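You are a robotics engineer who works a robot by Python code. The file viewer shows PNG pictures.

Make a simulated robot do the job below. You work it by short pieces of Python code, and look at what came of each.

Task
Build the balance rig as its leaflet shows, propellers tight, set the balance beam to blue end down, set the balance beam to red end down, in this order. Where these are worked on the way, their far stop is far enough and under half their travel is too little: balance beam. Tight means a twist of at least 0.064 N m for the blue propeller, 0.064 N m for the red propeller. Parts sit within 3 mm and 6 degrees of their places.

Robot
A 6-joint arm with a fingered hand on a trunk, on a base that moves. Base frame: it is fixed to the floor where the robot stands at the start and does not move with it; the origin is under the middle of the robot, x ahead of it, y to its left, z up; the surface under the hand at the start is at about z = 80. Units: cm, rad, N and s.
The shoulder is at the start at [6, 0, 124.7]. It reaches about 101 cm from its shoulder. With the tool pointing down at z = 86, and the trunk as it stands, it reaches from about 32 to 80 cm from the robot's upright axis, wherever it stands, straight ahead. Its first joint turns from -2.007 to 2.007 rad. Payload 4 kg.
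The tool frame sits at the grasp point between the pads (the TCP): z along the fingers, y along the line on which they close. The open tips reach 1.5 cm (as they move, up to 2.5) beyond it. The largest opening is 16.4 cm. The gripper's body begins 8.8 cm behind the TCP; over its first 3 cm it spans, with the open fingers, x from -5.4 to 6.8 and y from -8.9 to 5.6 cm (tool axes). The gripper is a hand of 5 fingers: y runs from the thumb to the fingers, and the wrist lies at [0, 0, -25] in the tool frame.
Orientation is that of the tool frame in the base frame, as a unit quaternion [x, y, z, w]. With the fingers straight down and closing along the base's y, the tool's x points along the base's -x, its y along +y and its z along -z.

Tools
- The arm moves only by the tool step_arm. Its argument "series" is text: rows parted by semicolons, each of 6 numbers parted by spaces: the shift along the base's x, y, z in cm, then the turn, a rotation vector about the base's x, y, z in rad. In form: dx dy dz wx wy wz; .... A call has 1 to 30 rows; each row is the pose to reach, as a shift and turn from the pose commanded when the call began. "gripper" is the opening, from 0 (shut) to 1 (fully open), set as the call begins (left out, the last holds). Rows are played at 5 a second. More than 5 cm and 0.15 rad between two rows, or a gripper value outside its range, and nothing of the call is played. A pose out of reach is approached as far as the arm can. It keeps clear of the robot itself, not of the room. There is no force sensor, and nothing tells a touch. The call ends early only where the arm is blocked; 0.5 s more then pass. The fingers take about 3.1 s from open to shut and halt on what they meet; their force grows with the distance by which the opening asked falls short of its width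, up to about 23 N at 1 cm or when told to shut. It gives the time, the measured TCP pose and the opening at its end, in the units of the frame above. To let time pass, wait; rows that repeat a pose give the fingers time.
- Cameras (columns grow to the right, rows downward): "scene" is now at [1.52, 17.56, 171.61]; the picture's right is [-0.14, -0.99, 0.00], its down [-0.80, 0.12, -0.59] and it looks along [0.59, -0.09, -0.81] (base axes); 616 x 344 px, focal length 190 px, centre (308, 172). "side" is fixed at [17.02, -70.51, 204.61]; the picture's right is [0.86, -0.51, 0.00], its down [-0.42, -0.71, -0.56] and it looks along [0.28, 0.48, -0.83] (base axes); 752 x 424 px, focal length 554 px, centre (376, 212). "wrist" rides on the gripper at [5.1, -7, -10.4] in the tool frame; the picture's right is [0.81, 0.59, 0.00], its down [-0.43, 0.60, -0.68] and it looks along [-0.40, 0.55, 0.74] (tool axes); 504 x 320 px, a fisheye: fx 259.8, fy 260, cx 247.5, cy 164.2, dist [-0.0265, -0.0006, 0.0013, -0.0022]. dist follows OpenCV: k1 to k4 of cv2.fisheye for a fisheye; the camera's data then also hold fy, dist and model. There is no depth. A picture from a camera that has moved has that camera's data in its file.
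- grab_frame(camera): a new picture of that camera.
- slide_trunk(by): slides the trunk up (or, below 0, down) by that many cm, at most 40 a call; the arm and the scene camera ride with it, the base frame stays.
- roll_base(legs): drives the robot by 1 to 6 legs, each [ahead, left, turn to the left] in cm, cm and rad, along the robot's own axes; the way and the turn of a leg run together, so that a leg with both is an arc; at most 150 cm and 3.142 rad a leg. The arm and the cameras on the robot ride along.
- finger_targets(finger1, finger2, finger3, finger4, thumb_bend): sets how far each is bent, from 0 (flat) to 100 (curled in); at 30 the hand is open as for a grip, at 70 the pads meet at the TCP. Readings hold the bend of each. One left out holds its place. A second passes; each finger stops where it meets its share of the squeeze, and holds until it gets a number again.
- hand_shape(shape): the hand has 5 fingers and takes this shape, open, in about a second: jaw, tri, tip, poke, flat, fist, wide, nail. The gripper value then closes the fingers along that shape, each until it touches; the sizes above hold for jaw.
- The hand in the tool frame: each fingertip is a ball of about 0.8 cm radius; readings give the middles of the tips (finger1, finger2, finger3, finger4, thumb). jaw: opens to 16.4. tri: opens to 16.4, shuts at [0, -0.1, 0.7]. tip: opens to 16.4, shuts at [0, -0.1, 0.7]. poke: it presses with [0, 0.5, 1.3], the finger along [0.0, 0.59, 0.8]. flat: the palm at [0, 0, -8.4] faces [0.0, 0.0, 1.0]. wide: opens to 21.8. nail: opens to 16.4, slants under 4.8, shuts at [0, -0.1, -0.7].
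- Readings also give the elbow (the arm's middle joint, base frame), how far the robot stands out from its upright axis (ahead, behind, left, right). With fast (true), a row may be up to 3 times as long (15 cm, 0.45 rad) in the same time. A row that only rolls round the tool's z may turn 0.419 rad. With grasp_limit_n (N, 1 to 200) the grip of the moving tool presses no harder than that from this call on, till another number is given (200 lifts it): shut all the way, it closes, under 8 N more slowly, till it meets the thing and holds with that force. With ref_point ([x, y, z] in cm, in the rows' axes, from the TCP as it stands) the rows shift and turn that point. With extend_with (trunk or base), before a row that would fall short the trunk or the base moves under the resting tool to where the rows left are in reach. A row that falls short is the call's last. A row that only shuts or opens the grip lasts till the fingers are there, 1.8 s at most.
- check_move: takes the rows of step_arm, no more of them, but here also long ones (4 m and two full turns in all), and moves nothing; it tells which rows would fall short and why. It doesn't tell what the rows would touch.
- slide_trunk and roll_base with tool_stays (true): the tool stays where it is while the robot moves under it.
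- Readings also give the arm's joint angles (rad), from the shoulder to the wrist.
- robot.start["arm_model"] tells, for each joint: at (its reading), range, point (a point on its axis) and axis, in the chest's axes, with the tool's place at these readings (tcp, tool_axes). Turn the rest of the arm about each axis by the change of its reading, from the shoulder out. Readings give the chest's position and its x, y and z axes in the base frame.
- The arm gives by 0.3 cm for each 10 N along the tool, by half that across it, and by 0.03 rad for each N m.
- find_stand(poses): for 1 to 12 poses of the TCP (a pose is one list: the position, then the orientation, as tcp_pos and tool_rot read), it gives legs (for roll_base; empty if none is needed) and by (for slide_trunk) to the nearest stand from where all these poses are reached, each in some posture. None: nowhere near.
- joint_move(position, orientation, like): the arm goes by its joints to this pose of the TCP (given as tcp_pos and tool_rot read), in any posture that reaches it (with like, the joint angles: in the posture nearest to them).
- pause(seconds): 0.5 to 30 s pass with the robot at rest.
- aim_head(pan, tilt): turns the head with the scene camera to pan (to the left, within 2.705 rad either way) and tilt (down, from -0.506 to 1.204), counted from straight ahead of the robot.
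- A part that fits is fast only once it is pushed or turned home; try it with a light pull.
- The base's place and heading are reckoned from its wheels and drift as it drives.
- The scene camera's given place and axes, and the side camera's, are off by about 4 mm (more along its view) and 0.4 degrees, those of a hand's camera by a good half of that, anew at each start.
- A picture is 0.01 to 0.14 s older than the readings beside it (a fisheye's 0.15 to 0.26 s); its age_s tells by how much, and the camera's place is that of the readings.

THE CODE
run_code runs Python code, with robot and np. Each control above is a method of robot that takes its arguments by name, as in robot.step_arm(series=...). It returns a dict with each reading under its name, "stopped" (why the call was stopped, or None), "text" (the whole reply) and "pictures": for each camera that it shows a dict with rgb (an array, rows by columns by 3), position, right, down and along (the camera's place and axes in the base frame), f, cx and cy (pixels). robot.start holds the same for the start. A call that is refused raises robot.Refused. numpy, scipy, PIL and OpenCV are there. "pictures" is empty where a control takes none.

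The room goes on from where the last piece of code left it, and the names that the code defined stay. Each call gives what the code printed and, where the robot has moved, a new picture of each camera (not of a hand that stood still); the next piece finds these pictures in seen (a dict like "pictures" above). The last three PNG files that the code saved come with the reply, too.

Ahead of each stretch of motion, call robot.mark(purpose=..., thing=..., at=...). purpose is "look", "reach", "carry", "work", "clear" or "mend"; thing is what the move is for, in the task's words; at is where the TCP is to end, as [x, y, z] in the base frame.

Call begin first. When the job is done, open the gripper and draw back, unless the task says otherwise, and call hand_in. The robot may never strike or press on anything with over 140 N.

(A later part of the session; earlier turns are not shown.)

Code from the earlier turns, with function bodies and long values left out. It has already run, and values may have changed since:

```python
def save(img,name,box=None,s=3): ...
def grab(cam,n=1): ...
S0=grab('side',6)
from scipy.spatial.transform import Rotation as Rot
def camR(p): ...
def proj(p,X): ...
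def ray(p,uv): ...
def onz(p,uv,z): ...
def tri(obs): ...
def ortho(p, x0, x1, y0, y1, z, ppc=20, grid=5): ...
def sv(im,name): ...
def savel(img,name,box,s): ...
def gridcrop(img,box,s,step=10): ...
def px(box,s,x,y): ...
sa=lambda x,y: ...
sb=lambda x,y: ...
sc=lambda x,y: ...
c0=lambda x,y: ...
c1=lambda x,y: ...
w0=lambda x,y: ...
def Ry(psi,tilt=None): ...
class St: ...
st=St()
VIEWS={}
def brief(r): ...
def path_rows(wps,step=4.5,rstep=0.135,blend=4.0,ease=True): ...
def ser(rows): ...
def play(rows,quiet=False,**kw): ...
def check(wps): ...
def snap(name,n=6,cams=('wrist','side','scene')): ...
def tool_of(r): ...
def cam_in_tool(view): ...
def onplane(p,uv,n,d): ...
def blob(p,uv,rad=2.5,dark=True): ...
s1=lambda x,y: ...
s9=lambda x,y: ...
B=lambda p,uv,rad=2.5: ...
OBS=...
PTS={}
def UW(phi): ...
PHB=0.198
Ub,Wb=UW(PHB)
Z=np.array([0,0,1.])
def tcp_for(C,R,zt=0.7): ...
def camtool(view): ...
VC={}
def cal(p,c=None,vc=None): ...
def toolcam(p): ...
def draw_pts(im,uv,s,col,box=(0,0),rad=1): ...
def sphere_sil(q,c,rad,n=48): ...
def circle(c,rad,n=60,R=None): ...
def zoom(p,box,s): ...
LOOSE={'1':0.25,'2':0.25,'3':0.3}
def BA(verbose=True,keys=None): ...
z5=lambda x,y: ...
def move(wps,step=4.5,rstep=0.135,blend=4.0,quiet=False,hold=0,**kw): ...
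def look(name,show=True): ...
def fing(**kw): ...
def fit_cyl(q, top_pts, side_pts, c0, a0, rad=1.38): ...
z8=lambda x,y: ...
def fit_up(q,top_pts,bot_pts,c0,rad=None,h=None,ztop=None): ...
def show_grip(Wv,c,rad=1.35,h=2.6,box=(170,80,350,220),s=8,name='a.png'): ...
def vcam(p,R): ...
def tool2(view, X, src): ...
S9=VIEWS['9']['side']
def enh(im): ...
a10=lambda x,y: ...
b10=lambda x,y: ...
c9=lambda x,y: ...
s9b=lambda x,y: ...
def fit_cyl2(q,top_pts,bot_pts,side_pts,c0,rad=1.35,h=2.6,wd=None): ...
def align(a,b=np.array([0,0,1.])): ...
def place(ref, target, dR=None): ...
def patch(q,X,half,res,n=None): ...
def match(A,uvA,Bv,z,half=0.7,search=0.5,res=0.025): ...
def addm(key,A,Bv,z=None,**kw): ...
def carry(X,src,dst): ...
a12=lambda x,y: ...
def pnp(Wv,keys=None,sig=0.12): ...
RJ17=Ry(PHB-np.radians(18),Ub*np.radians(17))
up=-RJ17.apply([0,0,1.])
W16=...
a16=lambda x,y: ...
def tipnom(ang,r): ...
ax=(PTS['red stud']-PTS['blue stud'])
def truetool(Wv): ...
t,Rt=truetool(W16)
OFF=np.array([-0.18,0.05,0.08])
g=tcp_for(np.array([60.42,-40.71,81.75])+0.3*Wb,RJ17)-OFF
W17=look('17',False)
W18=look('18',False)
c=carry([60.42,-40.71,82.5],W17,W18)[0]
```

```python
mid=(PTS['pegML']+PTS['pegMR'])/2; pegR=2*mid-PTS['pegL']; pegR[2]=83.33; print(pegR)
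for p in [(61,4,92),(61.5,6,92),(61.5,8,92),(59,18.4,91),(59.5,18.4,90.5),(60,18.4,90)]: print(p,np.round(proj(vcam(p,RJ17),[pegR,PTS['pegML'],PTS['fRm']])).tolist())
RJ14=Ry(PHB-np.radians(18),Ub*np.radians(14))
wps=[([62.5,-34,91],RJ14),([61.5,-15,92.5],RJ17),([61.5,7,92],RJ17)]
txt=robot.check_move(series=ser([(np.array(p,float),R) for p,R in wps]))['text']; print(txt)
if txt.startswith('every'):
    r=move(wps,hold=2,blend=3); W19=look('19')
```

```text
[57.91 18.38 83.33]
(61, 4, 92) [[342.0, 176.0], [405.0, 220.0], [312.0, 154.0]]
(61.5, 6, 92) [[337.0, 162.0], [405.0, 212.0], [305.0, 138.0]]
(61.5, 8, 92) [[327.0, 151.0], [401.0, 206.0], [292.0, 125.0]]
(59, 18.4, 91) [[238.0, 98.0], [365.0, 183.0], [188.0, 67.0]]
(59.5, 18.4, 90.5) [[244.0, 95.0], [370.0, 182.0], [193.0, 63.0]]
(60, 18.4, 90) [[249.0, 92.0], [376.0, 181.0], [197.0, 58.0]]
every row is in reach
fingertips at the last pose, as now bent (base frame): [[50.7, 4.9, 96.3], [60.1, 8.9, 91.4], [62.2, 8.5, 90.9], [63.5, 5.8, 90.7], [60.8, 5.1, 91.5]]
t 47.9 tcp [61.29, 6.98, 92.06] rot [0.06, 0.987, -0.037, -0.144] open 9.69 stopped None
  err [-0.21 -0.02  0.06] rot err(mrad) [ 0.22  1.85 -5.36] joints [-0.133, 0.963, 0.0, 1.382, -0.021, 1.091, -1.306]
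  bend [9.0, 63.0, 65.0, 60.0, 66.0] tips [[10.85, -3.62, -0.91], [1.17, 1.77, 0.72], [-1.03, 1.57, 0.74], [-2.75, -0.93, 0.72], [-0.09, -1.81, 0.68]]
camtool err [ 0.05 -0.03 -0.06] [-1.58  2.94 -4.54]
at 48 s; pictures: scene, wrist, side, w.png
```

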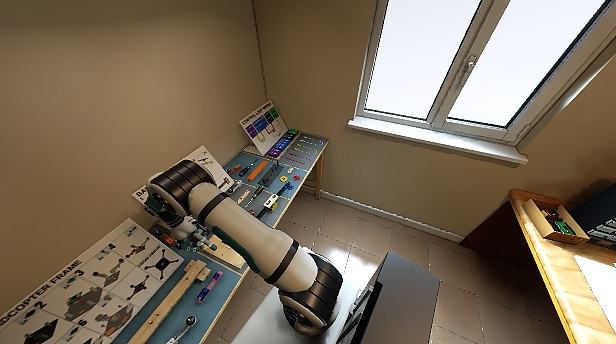

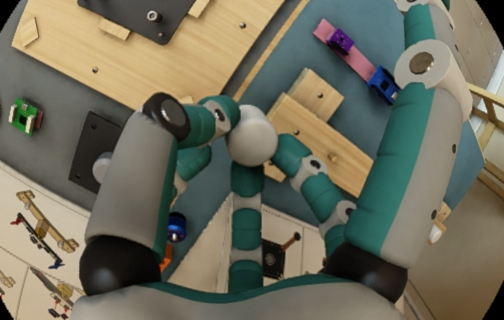

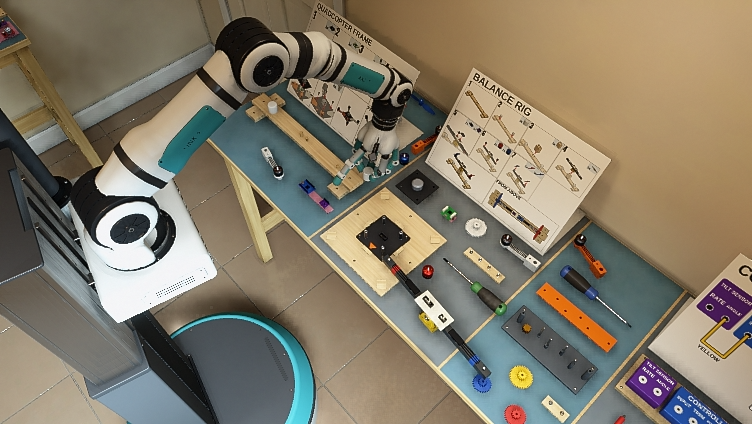

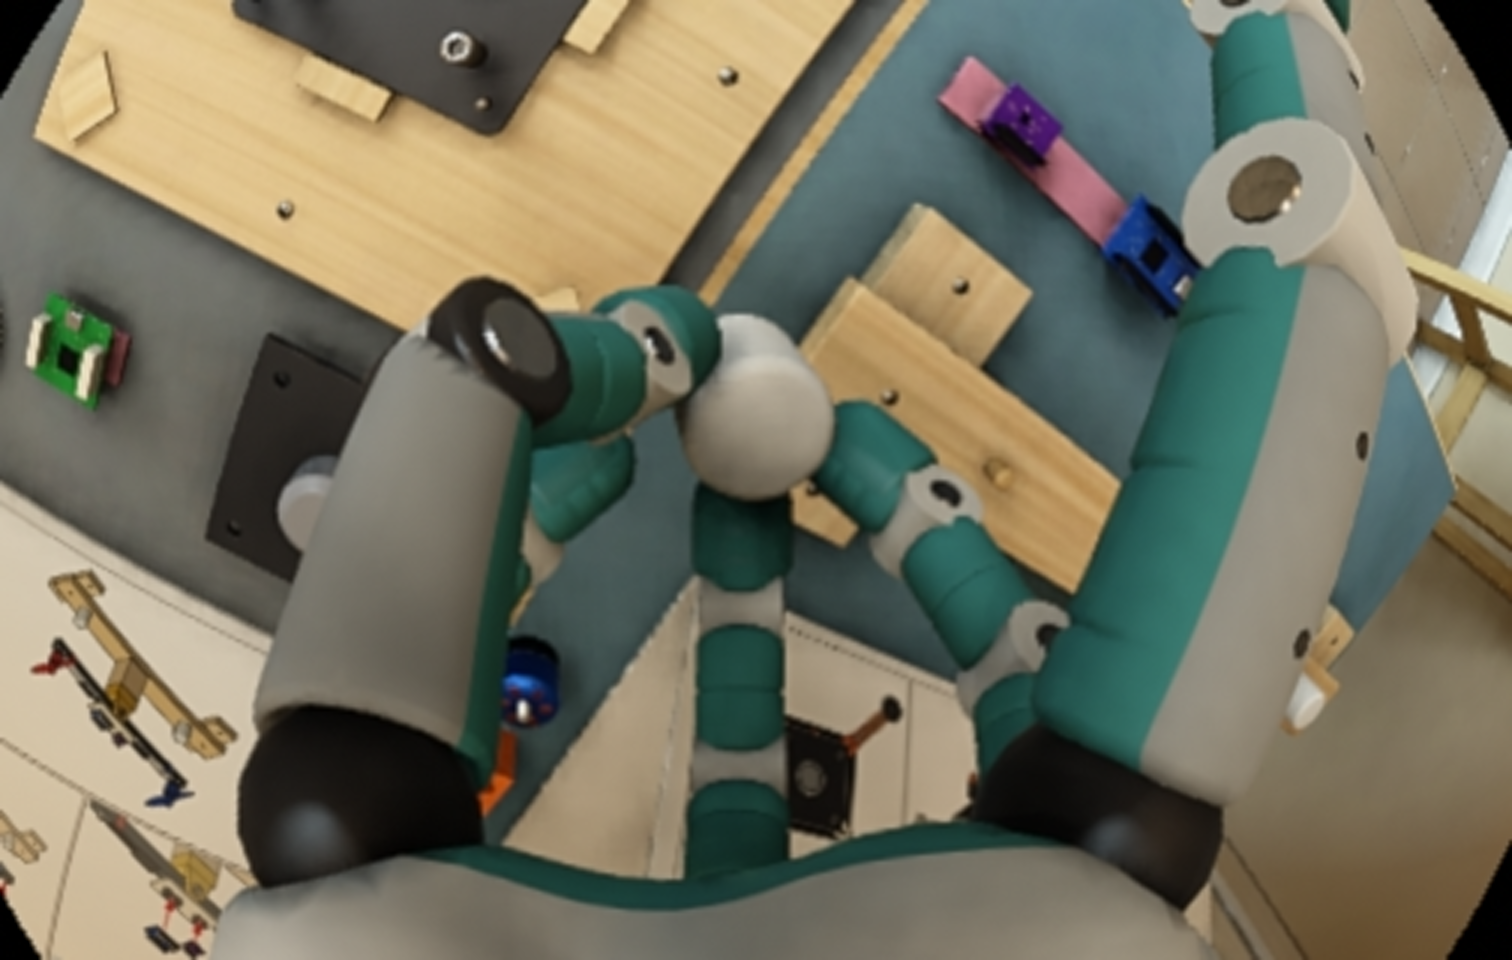

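```python
r=move([([59.8,18.4,90],RJ17)],step=3.5,hold=2); W20=look('20')
sv(np.hstack([zoom(VIEWS['16']['side'],(370,245,510,385),5),zoom(VIEWS['20']['side'],(370,245,510,385),5)]),'b.png')
sv(np.hstack([enh(zoom(W20,(205,70,290,180),10)),enh(zoom(W19,(310,120,350,175),20))]),'a.png')
```

```text
t 49.4 tcp [59.38, 18.5, 90.03] rot [0.06, 0.987, -0.038, -0.144] open 9.69 stopped None
  err [-0.42  0.1   0.03] rot err(mrad) [-1.76  1.97 -5.07] joints [-0.316, 1.021, 0.0, 1.332, 0.038, 1.084, -1.157]
  bend [9.0, 63.0, 65.0, 60.0, 66.0] tips [[10.85, -3.62, -0.91], [1.17, 1.77, 0.72], [-1.03, 1.57, 0.74], [-2.75, -0.93, 0.72], [-0.09, -1.81, 0.68]]
camtool err [-0.13  0.02  0.05] [-1.89  1.82 -4.74]
at 49 s; pictures: scene, wrist, side, w.png, b.png, a.png
```

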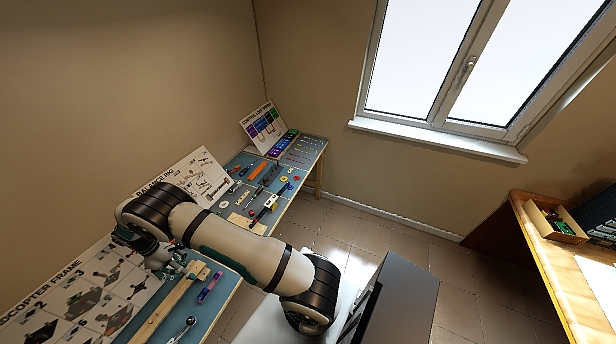

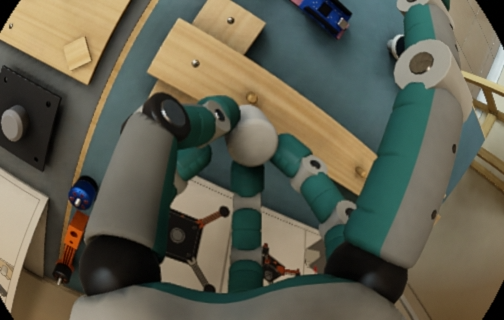

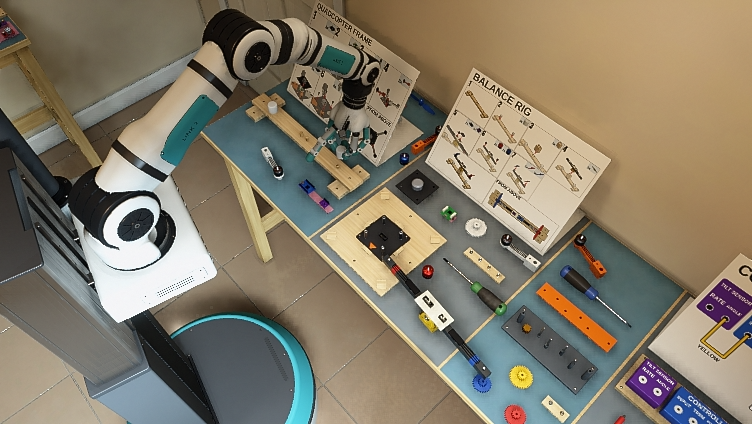

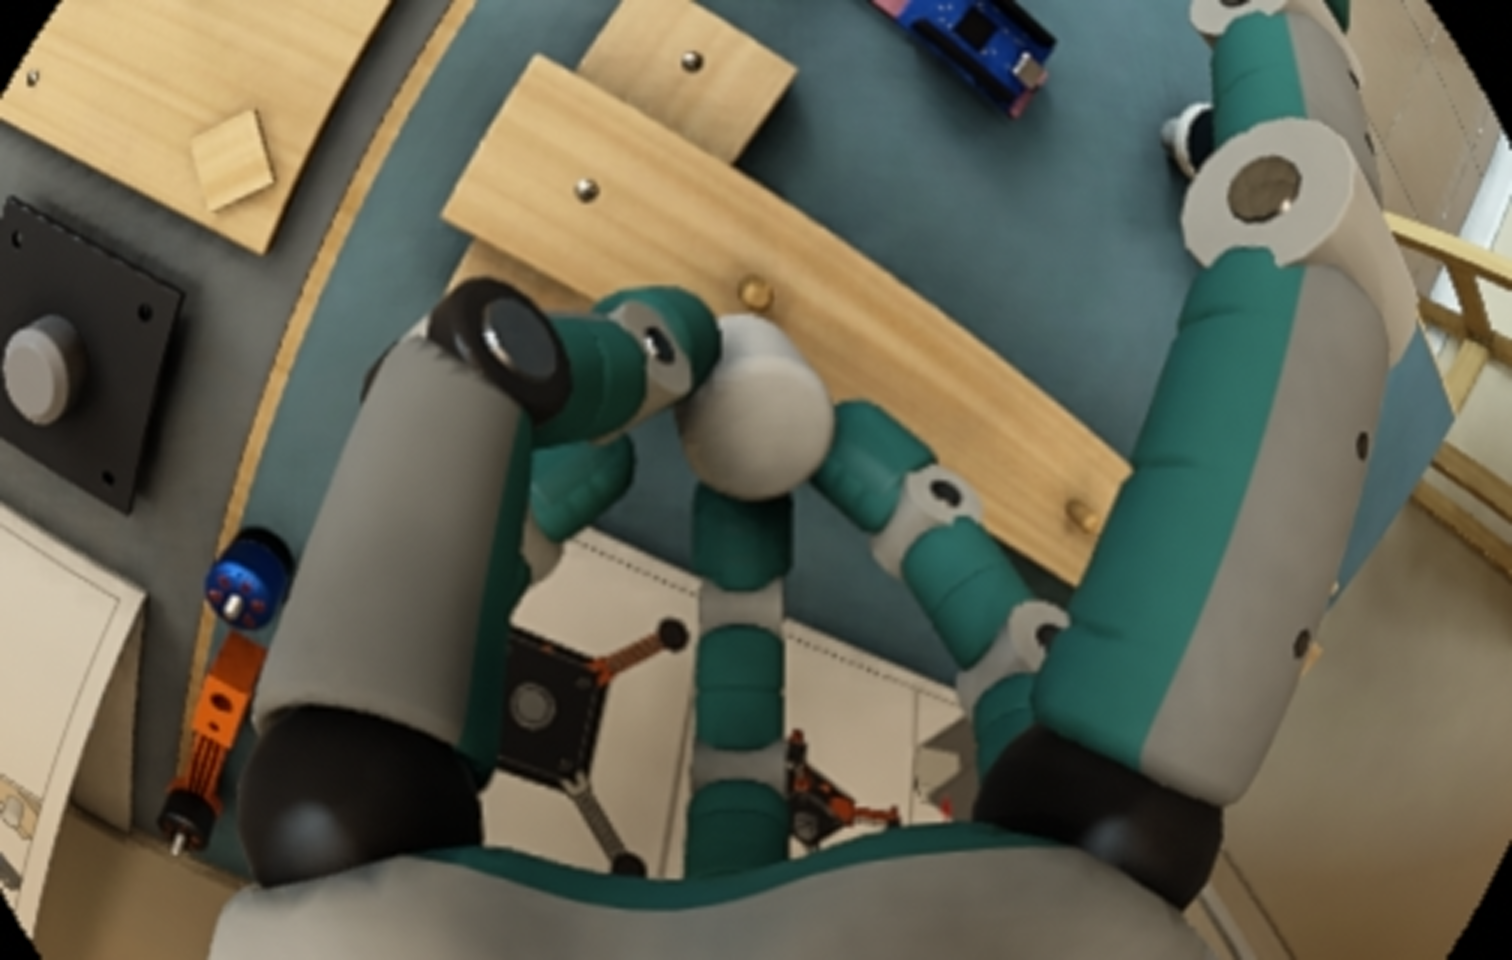

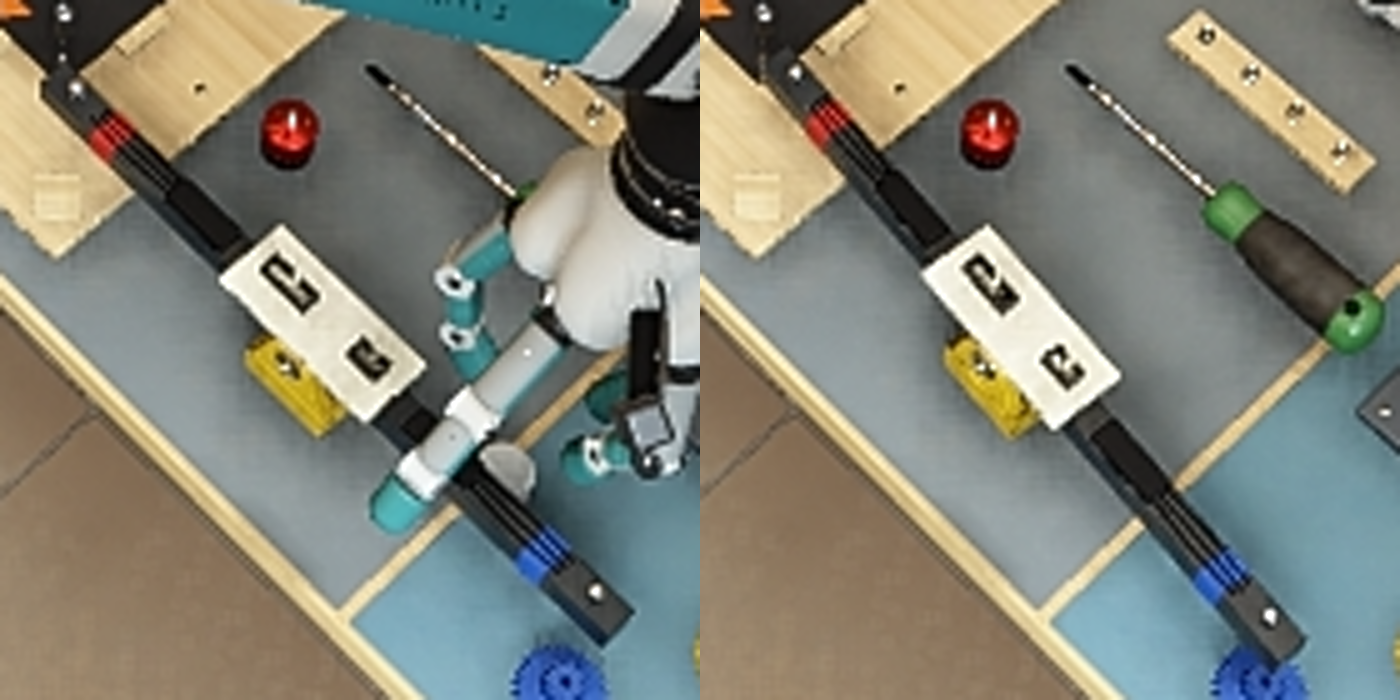

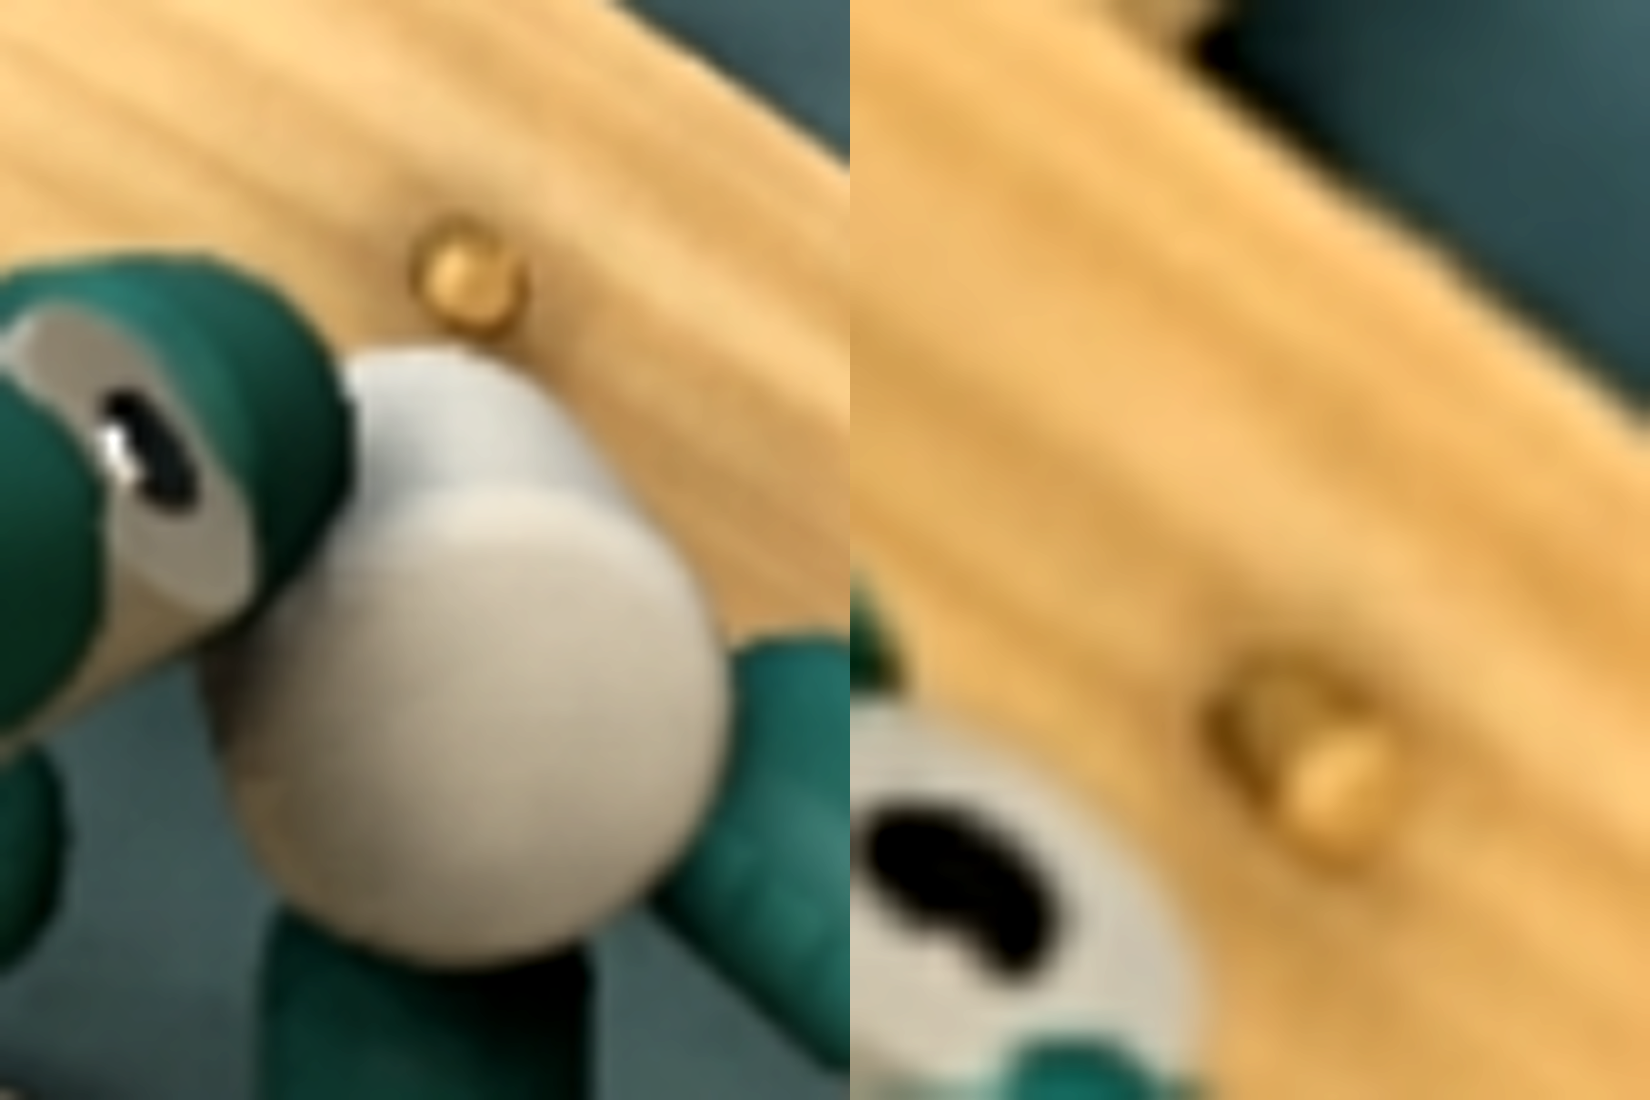

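```python
a20=lambda x,y:px((205,70),10,x,y)
OBS['pegR']=[(W19,px((310,120),20,1340-850,790)),(W20,a20(470,283))]
OBS['fRm']+=[(W19,w0(890,398)),(W20,w0(586,190))]; OBS['fRf']+=[(W19,w0(961,286)),(W20,w0(692,61))]
OBS['qB']+=[(W19,w0(285,209)),(W20,w0(33,78))]; OBS['qD'].append((W19,w0(727,76)))
OBS['footRf c']=[(W19,w0(1033,293)),(W20,w0(798,70)),(S9,s9b(688,737))]
OBS['boardRf c']=[(W19,w0(861,285)),(W20,w0(539,56))]
OBS['bp1']=[B(W19,w0(282,378),3.5),B(W20,w0(17,239),3)]; OBS['bp2']=[B(W19,w0(234,527),3.5),B(W20,w0(145,312),3.5)]
OBS['qplate corner'].append((W19,w0(35,137))); OBS['BR bot left'].append((W20,w0(147,596)))
OBS['bmotor tip']=[(W19,w0(523,714)),(W20,w0(232,609))]
for k in ('bp1','bp2'): print(k,tri([(cal(p),uv) for p,uv in OBS[k]]))
OBS.pop('bp1');OBS.pop('bp2')
BA(['pegR','pegL','pegML','pegMR','fRm','fRf','footRf c','boardRf c','bmotor tip'])
top=[a20(*p) for p in [(235,810),(290,905),(380,958),(470,969),(570,945),(660,885),(715,795),(732,700),(715,610),(665,535)]]
bot=[a20(*p) for p in [(360,353),(420,345),(490,358),(550,397)]]
side=[a20(*p) for p in [(590,450),(630,498),(205,700)]]
cexp=carry([60.42,-40.71,82.5],W17,W20)[0]
c,a,rr,e=fit_cyl2(cal(W20),top,bot,side,cexp,rad=1.37); print(cexp,c,a,rr,e,c-2.6*a)
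```

```text
bp1 (array([71.93, -1.19, 80.9 ]), [array([ 0.4, -0.9]), array([-0.4,  0.9])])
bp2 (array([75.54,  1.96, 79.05]), [array([ 28.5, -16.1]), array([-27.8,  15.2])])
wrist [ 0.1   0.24 -0.19] [ 0.87  0.46 -2.6 ] sd [0.04 0.07 0.17] [2.39 2.27 1.88]
side [ 0.25 -0.16  0.56] [-1.28  2.2   0.17] sd [0.35 0.37 0.27] [2.52 2.39 1.79]
scene [ 0.61 -0.04  0.38] [-6.89  1.85  1.04] sd [0.38 0.37 0.19] [3.45 3.37 1.8 ]
 view 15 [ 0.08 -0.22  0.56] [0.72 0.98 2.8 ]
 view 16 [-0.23 -0.05  0.13] [-1.22  0.75  1.1 ]
 view 19 [0.22 0.01 0.01] [-0.08  1.88 -0.3 ]
 view 20 [-0.05  0.01 -0.04] [ 0.75 -1.73 -0.65]
fRm [58.81 13.85 82.7 ] res [0.1, 0.1, 0.0, 0.2, 0.3, 0.2, 0.0]
fRf [54.52 13.45 81.3 ] res [0.4, 0.0, 0.5, 0.2, 0.1, 0.3, 0.0]
blue prop [93.81 30.65 79.86] res [1.0, 1.6]
pegL [51.5  48.15 83.32] res [0.0, 0.0]
pegML [54.42 34.55 83.74] res [0.2, 0.3, 0.2, 0.2, 0.1, 0.1, 0.1]
pegMR [54.97 31.99 83.73] res [0.3, 0.3, 0.1, 0.2, 0.2, 0.1]
pegR [57.79 18.68 83.56] res [0.1, 0.1]
footRf c [52.6  15.59 81.12] res [0.2, 0.1, 1.1]
boardRf c [57.11 10.55 82.32] res [0.1, 0.1]
bmotor tip [76.16 12.99 82.97] res [0.0, 0.0]
[59.27 18.29 90.21] [59.12 18.41 90.22] [-0.01  0.02  1.  ] 1.3642581681374109 0.03717850102968567 [59.14 18.36 87.62]
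at 49 s; pictures: none, as the robot has not moved
```

```python
def look(name,show=True):
    v=snap(name); v['cmd']=(st.p.copy(),st.R); t,Rt=camtool(v); print('camtool err',t-st.p,1000*(Rt*st.R.inv()).as_rotvec())
    if show: save(v['wrist']['rgb'],'w.png',None,3)
    return v['wrist']
bottom=c-2.6*a
t,Rt=truetool(W20); print(t-st.p)
p1,R1=place(bottom,[*PTS['pegR'][:2],84.05],align(a))
r=move([(p1+[0,0,1.5],R1),(p1,R1)],step=1.5,rstep=0.05,blend=1,hold=2)
W21=look('21',False)
for k in ['fRm','fRf','footRf c','boardRf c']: addm(k,W20,W21)
OBS['boardRb c']=[(W20,w0(441,216))]; PTS['boardRb c']=onz(cal(W20),w0(441,216),82.4); addm('boardRb c',W20,W21)
OBS['qplate c2']=[(W20,w0(263,254))]; PTS['qplate c2']=onz(cal(W20),w0(263,254),80.7); addm('qplate c2',W20,W21)
pnp(W21)
cc=carry([c,bottom],W20,W21); print(cc,'peg',PTS['pegR'])
im=enh(zoom(W21,(150,20,380,200),6)); draw_pts(im,proj(cal(W21),circle(cc[0],1.37)),6,(255,0,0),(150,20)); draw_pts(im,proj(cal(W21),circle(cc[1],1.37)),6,(255,0,255),(150,20)); sv(im,'a.png')
```

```text
[-0.09 -0.05  0.07]
t 50.7 tcp [58.17, 18.63, 86.42] rot [0.057, 0.987, -0.027, -0.146] open 9.69 stopped None
  err [-0.3  -0.04 -0.01] rot err(mrad) [-0.83 -2.68 -2.47] joints [-0.316, 1.066, 0.0, 1.356, 0.068, 1.012, -1.183]
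  bend [9.0, 63.0, 65.0, 60.0, 66.0] tips [[10.85, -3.62, -0.91], [1.17, 1.77, 0.72], [-1.03, 1.57, 0.74], [-2.75, -0.93, 0.72], [-0.09, -1.81, 0.68]]
camtool err [ 0.06 -0.05  0.13] [ 0.15 -2.38 -3.75]
fRm [174.14  81.66] 0.97
fRf [216.83  26.91] 0.97
footRf c [259.93  29.52] 0.99
boardRf c [153.84  27.27] 0.99
boardRb c [117.69  93.14] 1.0
qplate c2 [ 56.17 106.09] 1.0
pnp 6 [ 0.09 -0.16  0.03] [ 0.49 -0.03  0.77] 0.26710945665752206
[[57.77 18.66 86.62]
 [57.77 18.67 84.02]] peg [57.79 18.68 83.56]
at 51 s; pictures: scene, wrist, side, a.png
```

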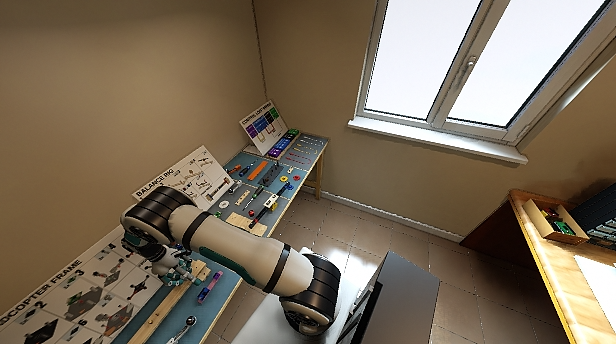

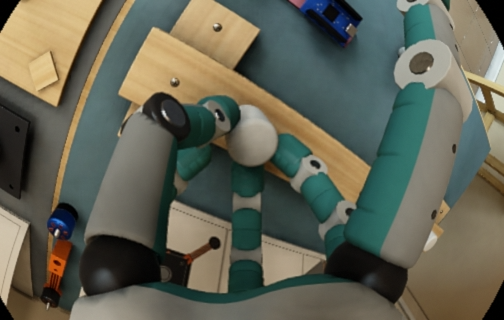

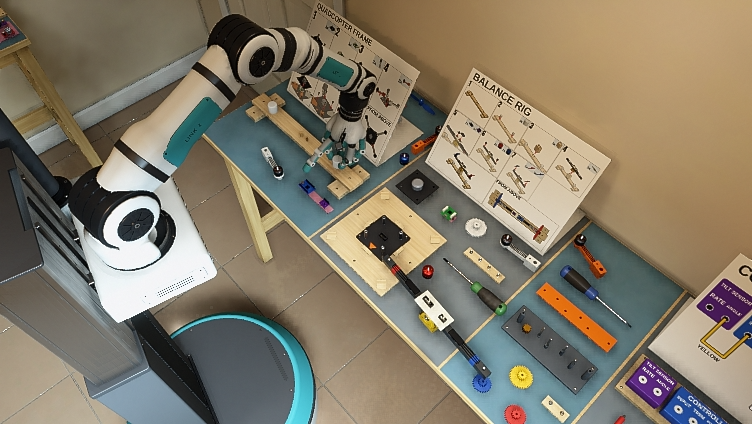

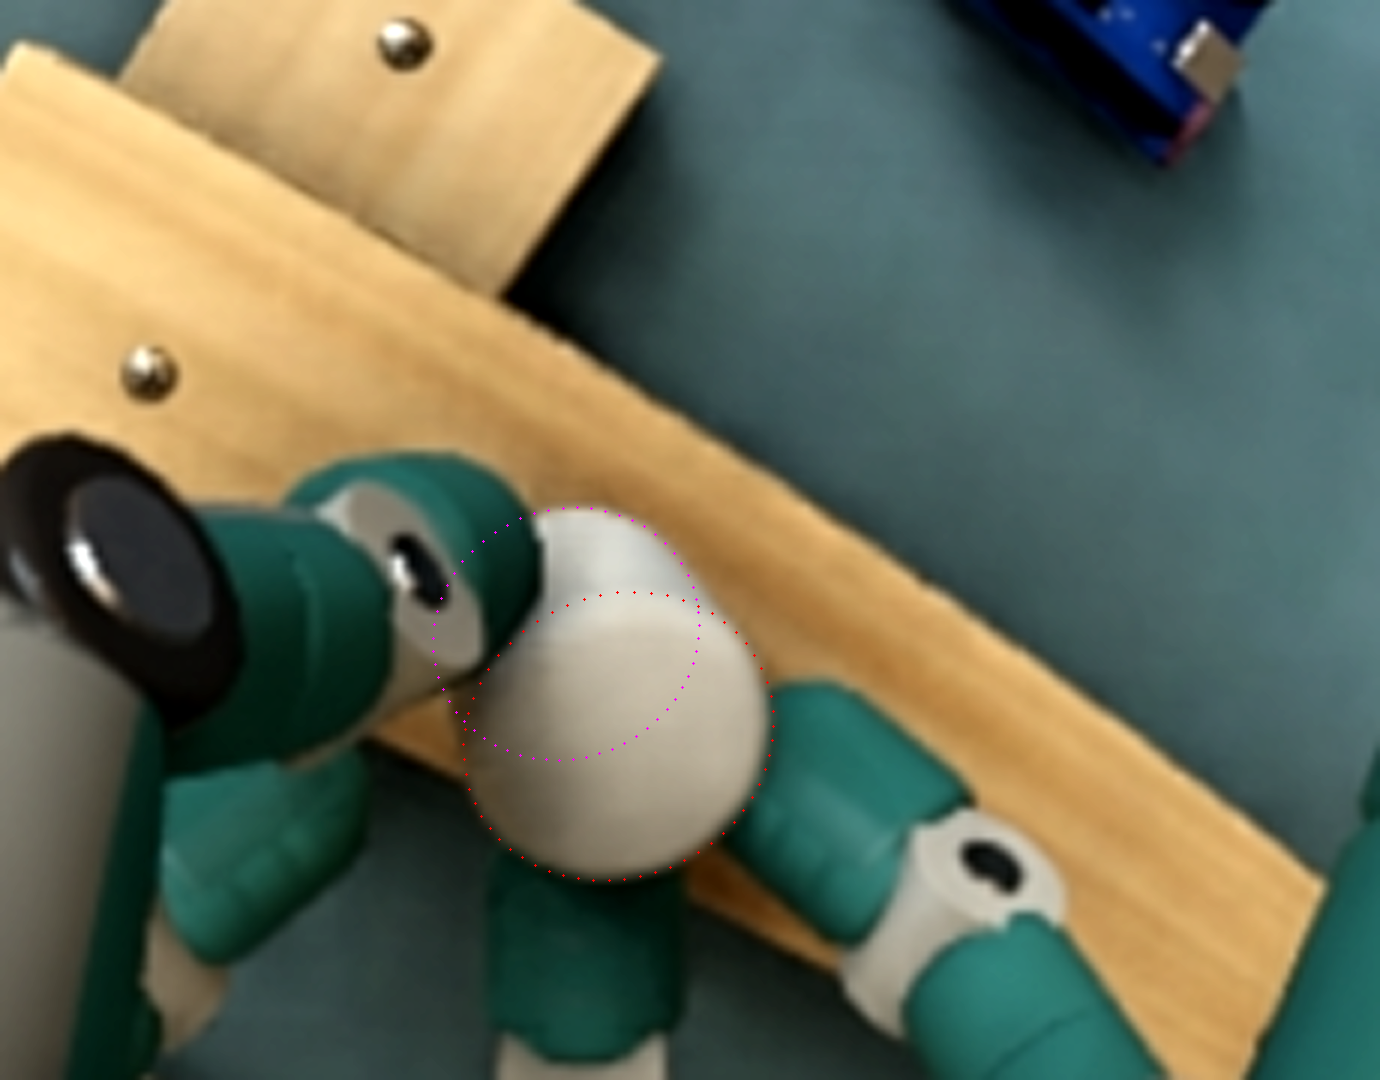

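```python
robot.mark(purpose="work",thing="second stop",at=list(np.round(st.p-[0,0,2.1],1)))
r=move([(st.p-[0,0,2.15],None)],step=0.5,hold=2)
W22=look('22',False)
for k in ['fRm','fRf','footRf c','boardRf c','boardRb c','qplate c2']: addm(k,W21,W22)
pnp(W22)
t,Rt=truetool(W22); print(t-st.p)
im=enh(zoom(W22,(205,85,290,180),10))
for zz,col in ((82.45,(255,0,255)),(85.05,(255,0,0))): draw_pts(im,proj(cal(W22),circle([*PTS['pegR'][:2],zz],1.37)),10,col,(205,85),1)
sv(im,'a.png')
```

```text
t 52.8 tcp [58.35, 18.72, 84.74] rot [0.058, 0.988, -0.028, -0.144] open 9.69 stopped None
  err [-0.12  0.05  0.46] rot err(mrad) [-3.26 -6.86 -3.93] joints [-0.318, 1.105, 0.0, 1.328, 0.063, 0.995, -1.18]
  bend [9.0, 63.0, 65.0, 61.0, 65.0] tips [[10.85, -3.62, -0.91], [1.17, 1.77, 0.72], [-0.94, 1.47, 0.71], [-2.67, -0.63, 0.56], [-0.09, -1.81, 0.68]]
camtool err [0.05 0.02 0.67] [-2.4  -7.62 -2.88]
fRm [174.35  82.54] 0.72
fRf [221.26  22.35] 0.98
footRf c [268.81  25.88] 1.0
boardRf c [150.58  22.4 ] 0.99
boardRb c [110.87  96.16] 1.0
qplate c2 [ 46.76 109.9 ] 1.0
pnp 5 [-0.03 -0.09  0.22] [-0.43 -2.73  0.1 ] 0.27741139913337065
[0.1  0.03 0.43]
at 53 s; pictures: scene, wrist, side, a.png
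```

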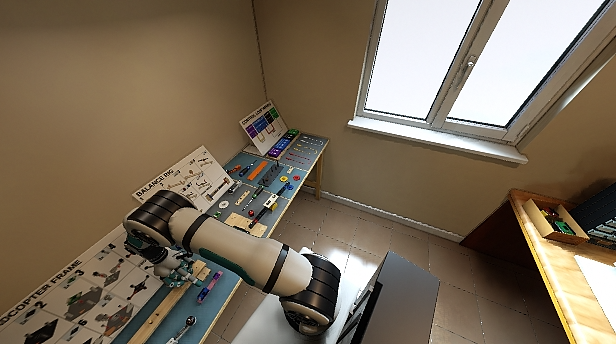

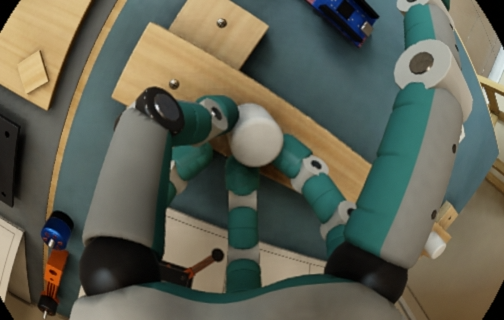

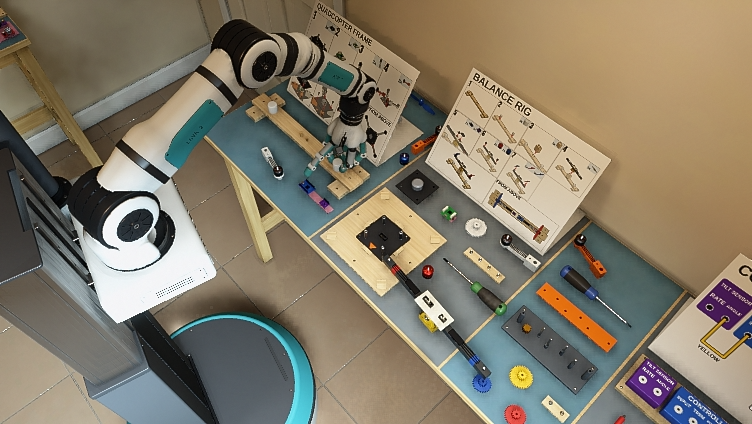

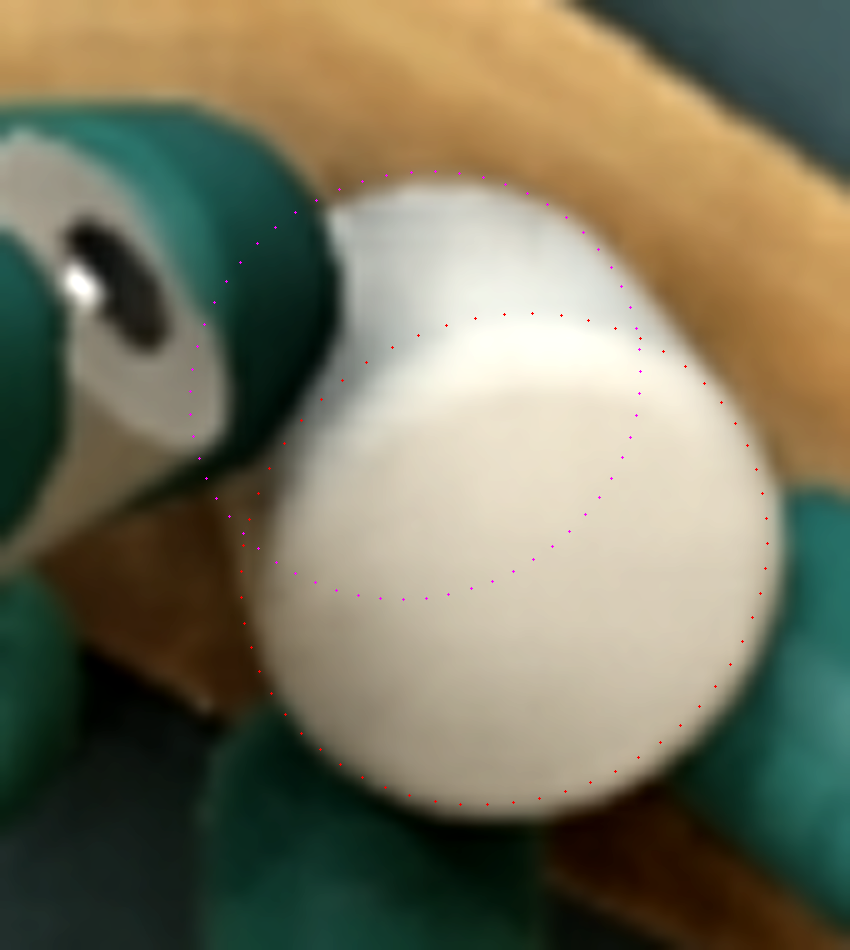

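```python
r=move([(st.p+[0,0,0.8],None)],step=0.45,hold=2)
W23=look('23',False)
for k in ['fRm','fRf','footRf c','boardRf c','boardRb c','qplate c2']: addm(k,W21,W23)
pnp(W23)
t,Rt=truetool(W23); print(t-st.p, cal(W23)['position']-cal(W22)['position'])
ims=[]
for Wv in (W22,W23):
    im=enh(zoom(Wv,(205,85,290,180),8))
    for zz,col in ((82.45,(255,0,255)),(85.05,(255,0,0))): draw_pts(im,proj(cal(Wv),circle([*PTS['pegR'][:2],zz],1.37)),8,col,(205,85),1)
    ims.append(im)
sv(np.hstack(ims),'a.png')
```

```text
t 54.1 tcp [58.33, 18.6, 85.22] rot [0.057, 0.987, -0.028, -0.144] open 9.7 stopped None
  err [-0.14 -0.07  0.14] rot err(mrad) [-3.03 -6.52 -2.07] joints [-0.316, 1.094, 0.0, 1.34, 0.066, 0.997, -1.182]
  bend [9.0, 63.0, 65.0, 60.0, 67.0] tips [[10.85, -3.62, -0.91], [1.17, 1.77, 0.72], [-1.17, 1.55, 0.69], [-2.7, -0.92, 0.71], [0.02, -1.97, 0.93]]
camtool err [-0.07 -0.03  0.07] [-1.69 -1.39 -2.66]
fRm [172.7   84.03] 0.61
fRf [219.15  24.71] 0.98
footRf c [266.11  27.97] 1.0
boardRf c [150.12  24.93] 1.0
boardRb c [111.49  97.07] 1.0
qplate c2 [ 47.45 110.25] 1.0
pnp 5 [-0.01 -0.04  0.13] [-0.96 -1.16 -1.16] 0.3220139780099487
[-0.04 -0.   -0.06] [-0.05 -0.06  0.32]
at 54 s; pictures: scene, wrist, side, a.png
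```

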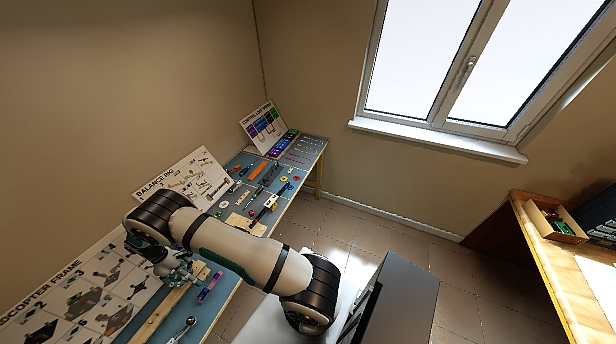

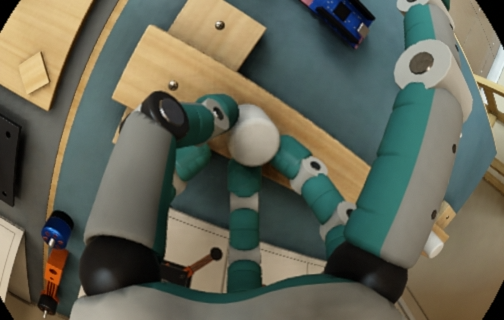

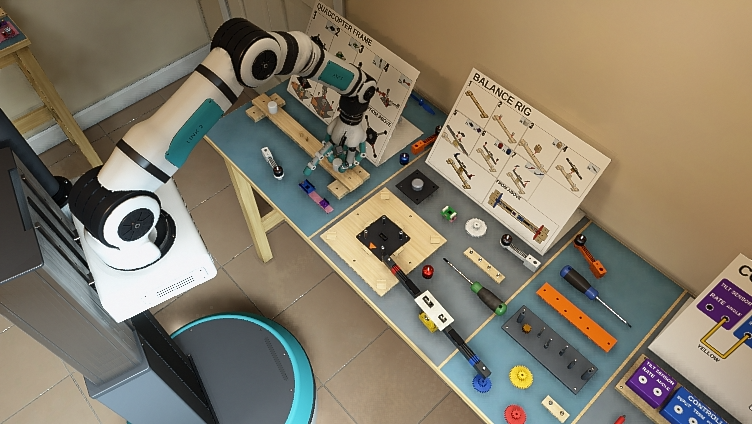

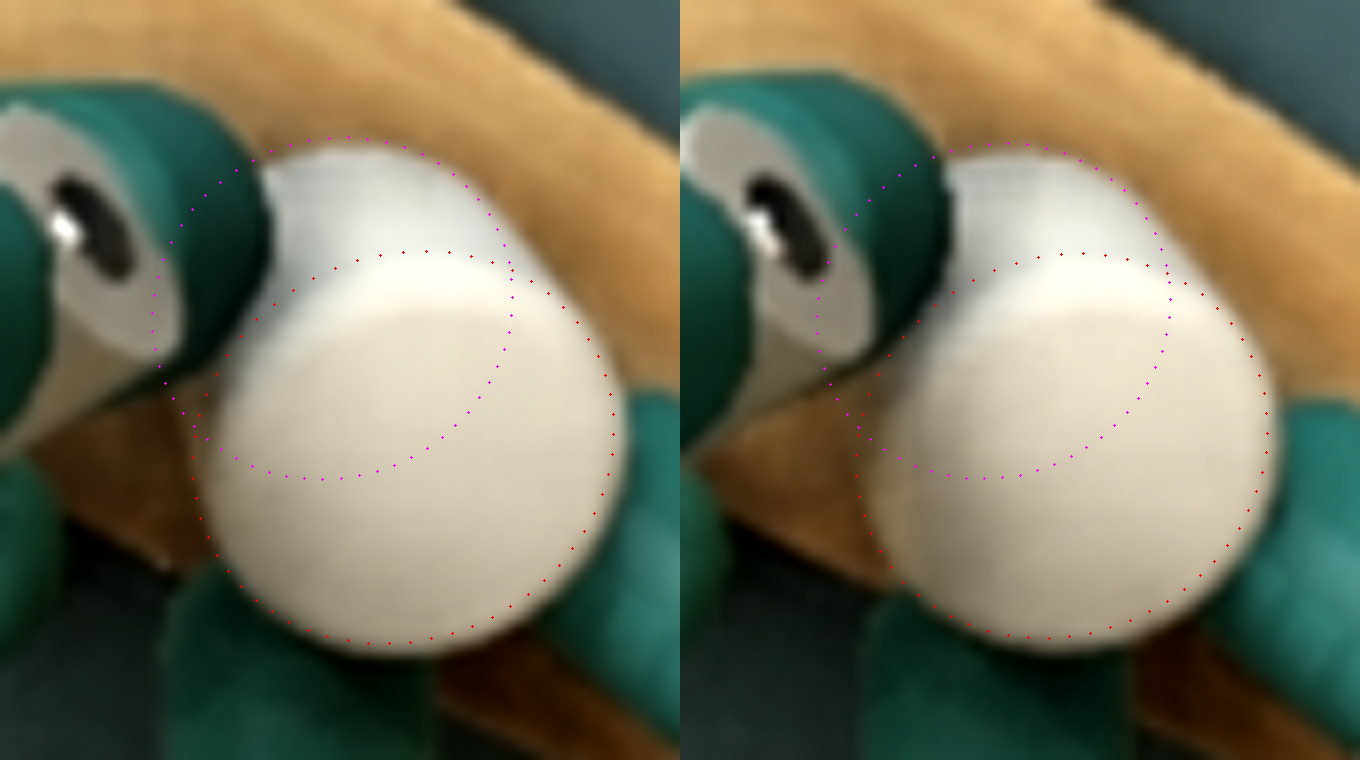

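```python
PH=0.211; U,Wd=UW(PH)
def wu(X): X=np.array(X); return np.array([X@Wd,X@U,X[...,2]]).T
def fromwu(w,u,z): return w*Wd+u*U+z*Z
Sc=cal(S0)
sv(gridcrop(S0['rgb'],(60,100,360,424),4,20),'a.png')
sv(gridcrop(VIEWS['20']['side']['rgb'],(380,40,720,320),4,20),'b.png')
for k in ['Q top right','Q top left','Q bot right','BR top left','BR bot left','mat corner','blue prop','pegL','pegR','bluebrd','purple','bmotor tip']: print(k,wu(PTS[k]))
print('table corner',wu(onz(Sc,sc(50,655),79.8)),'foot plate',wu(onz(Sc,sc(1168,665),80)),'red speck',wu(onz(Sc,sc(1079,532),80.5)))
print('back edge',[wu(onz(Sc,sb(*p),79.8)) for p in [(1163,283),(1440,470)]],wu(onz(Sc,sc(1290,598),79.8)))
print('leg foot',[wu(onz(Sc,p,0)) for p in [(264,262),(272,257),(259,257)]])
```

```text
Q top right [ 84.72   0.36 106.59]
Q top left [ 84.72  41.92 106.35]
Q bot right [70.07  0.34 80.15]
BR top left [ 96.2   -7.77 106.54]
BR bot left [81.41 -7.56 80.25]
mat corner [40.81 -4.77 79.65]
blue prop [98.15 10.32 79.86]
pegL [60.44 36.29 83.32]
pegR [60.42  6.16 83.56]
bluebrd [50.46  7.68 81.27]
purple [50.34  0.2  81.16]
bmotor tip [77.19 -3.25 82.97]
table corner [40.38 46.87 79.8 ] foot plate [89.16  0.73 80.  ] red speck [92.59 11.89 80.5 ]
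back edge [array([ 99.93, -51.63,  79.8 ]), array([101.02, -71.9 ,  79.8 ])] [98.69 -0.35 79.8 ]
leg foot [array([44.33, 41.93,  0.  ]), array([48.24, 41.59,  0.  ]), array([44.21, 45.3 ,  0.  ])]
at 54 s; pictures: a.png, b.png
```

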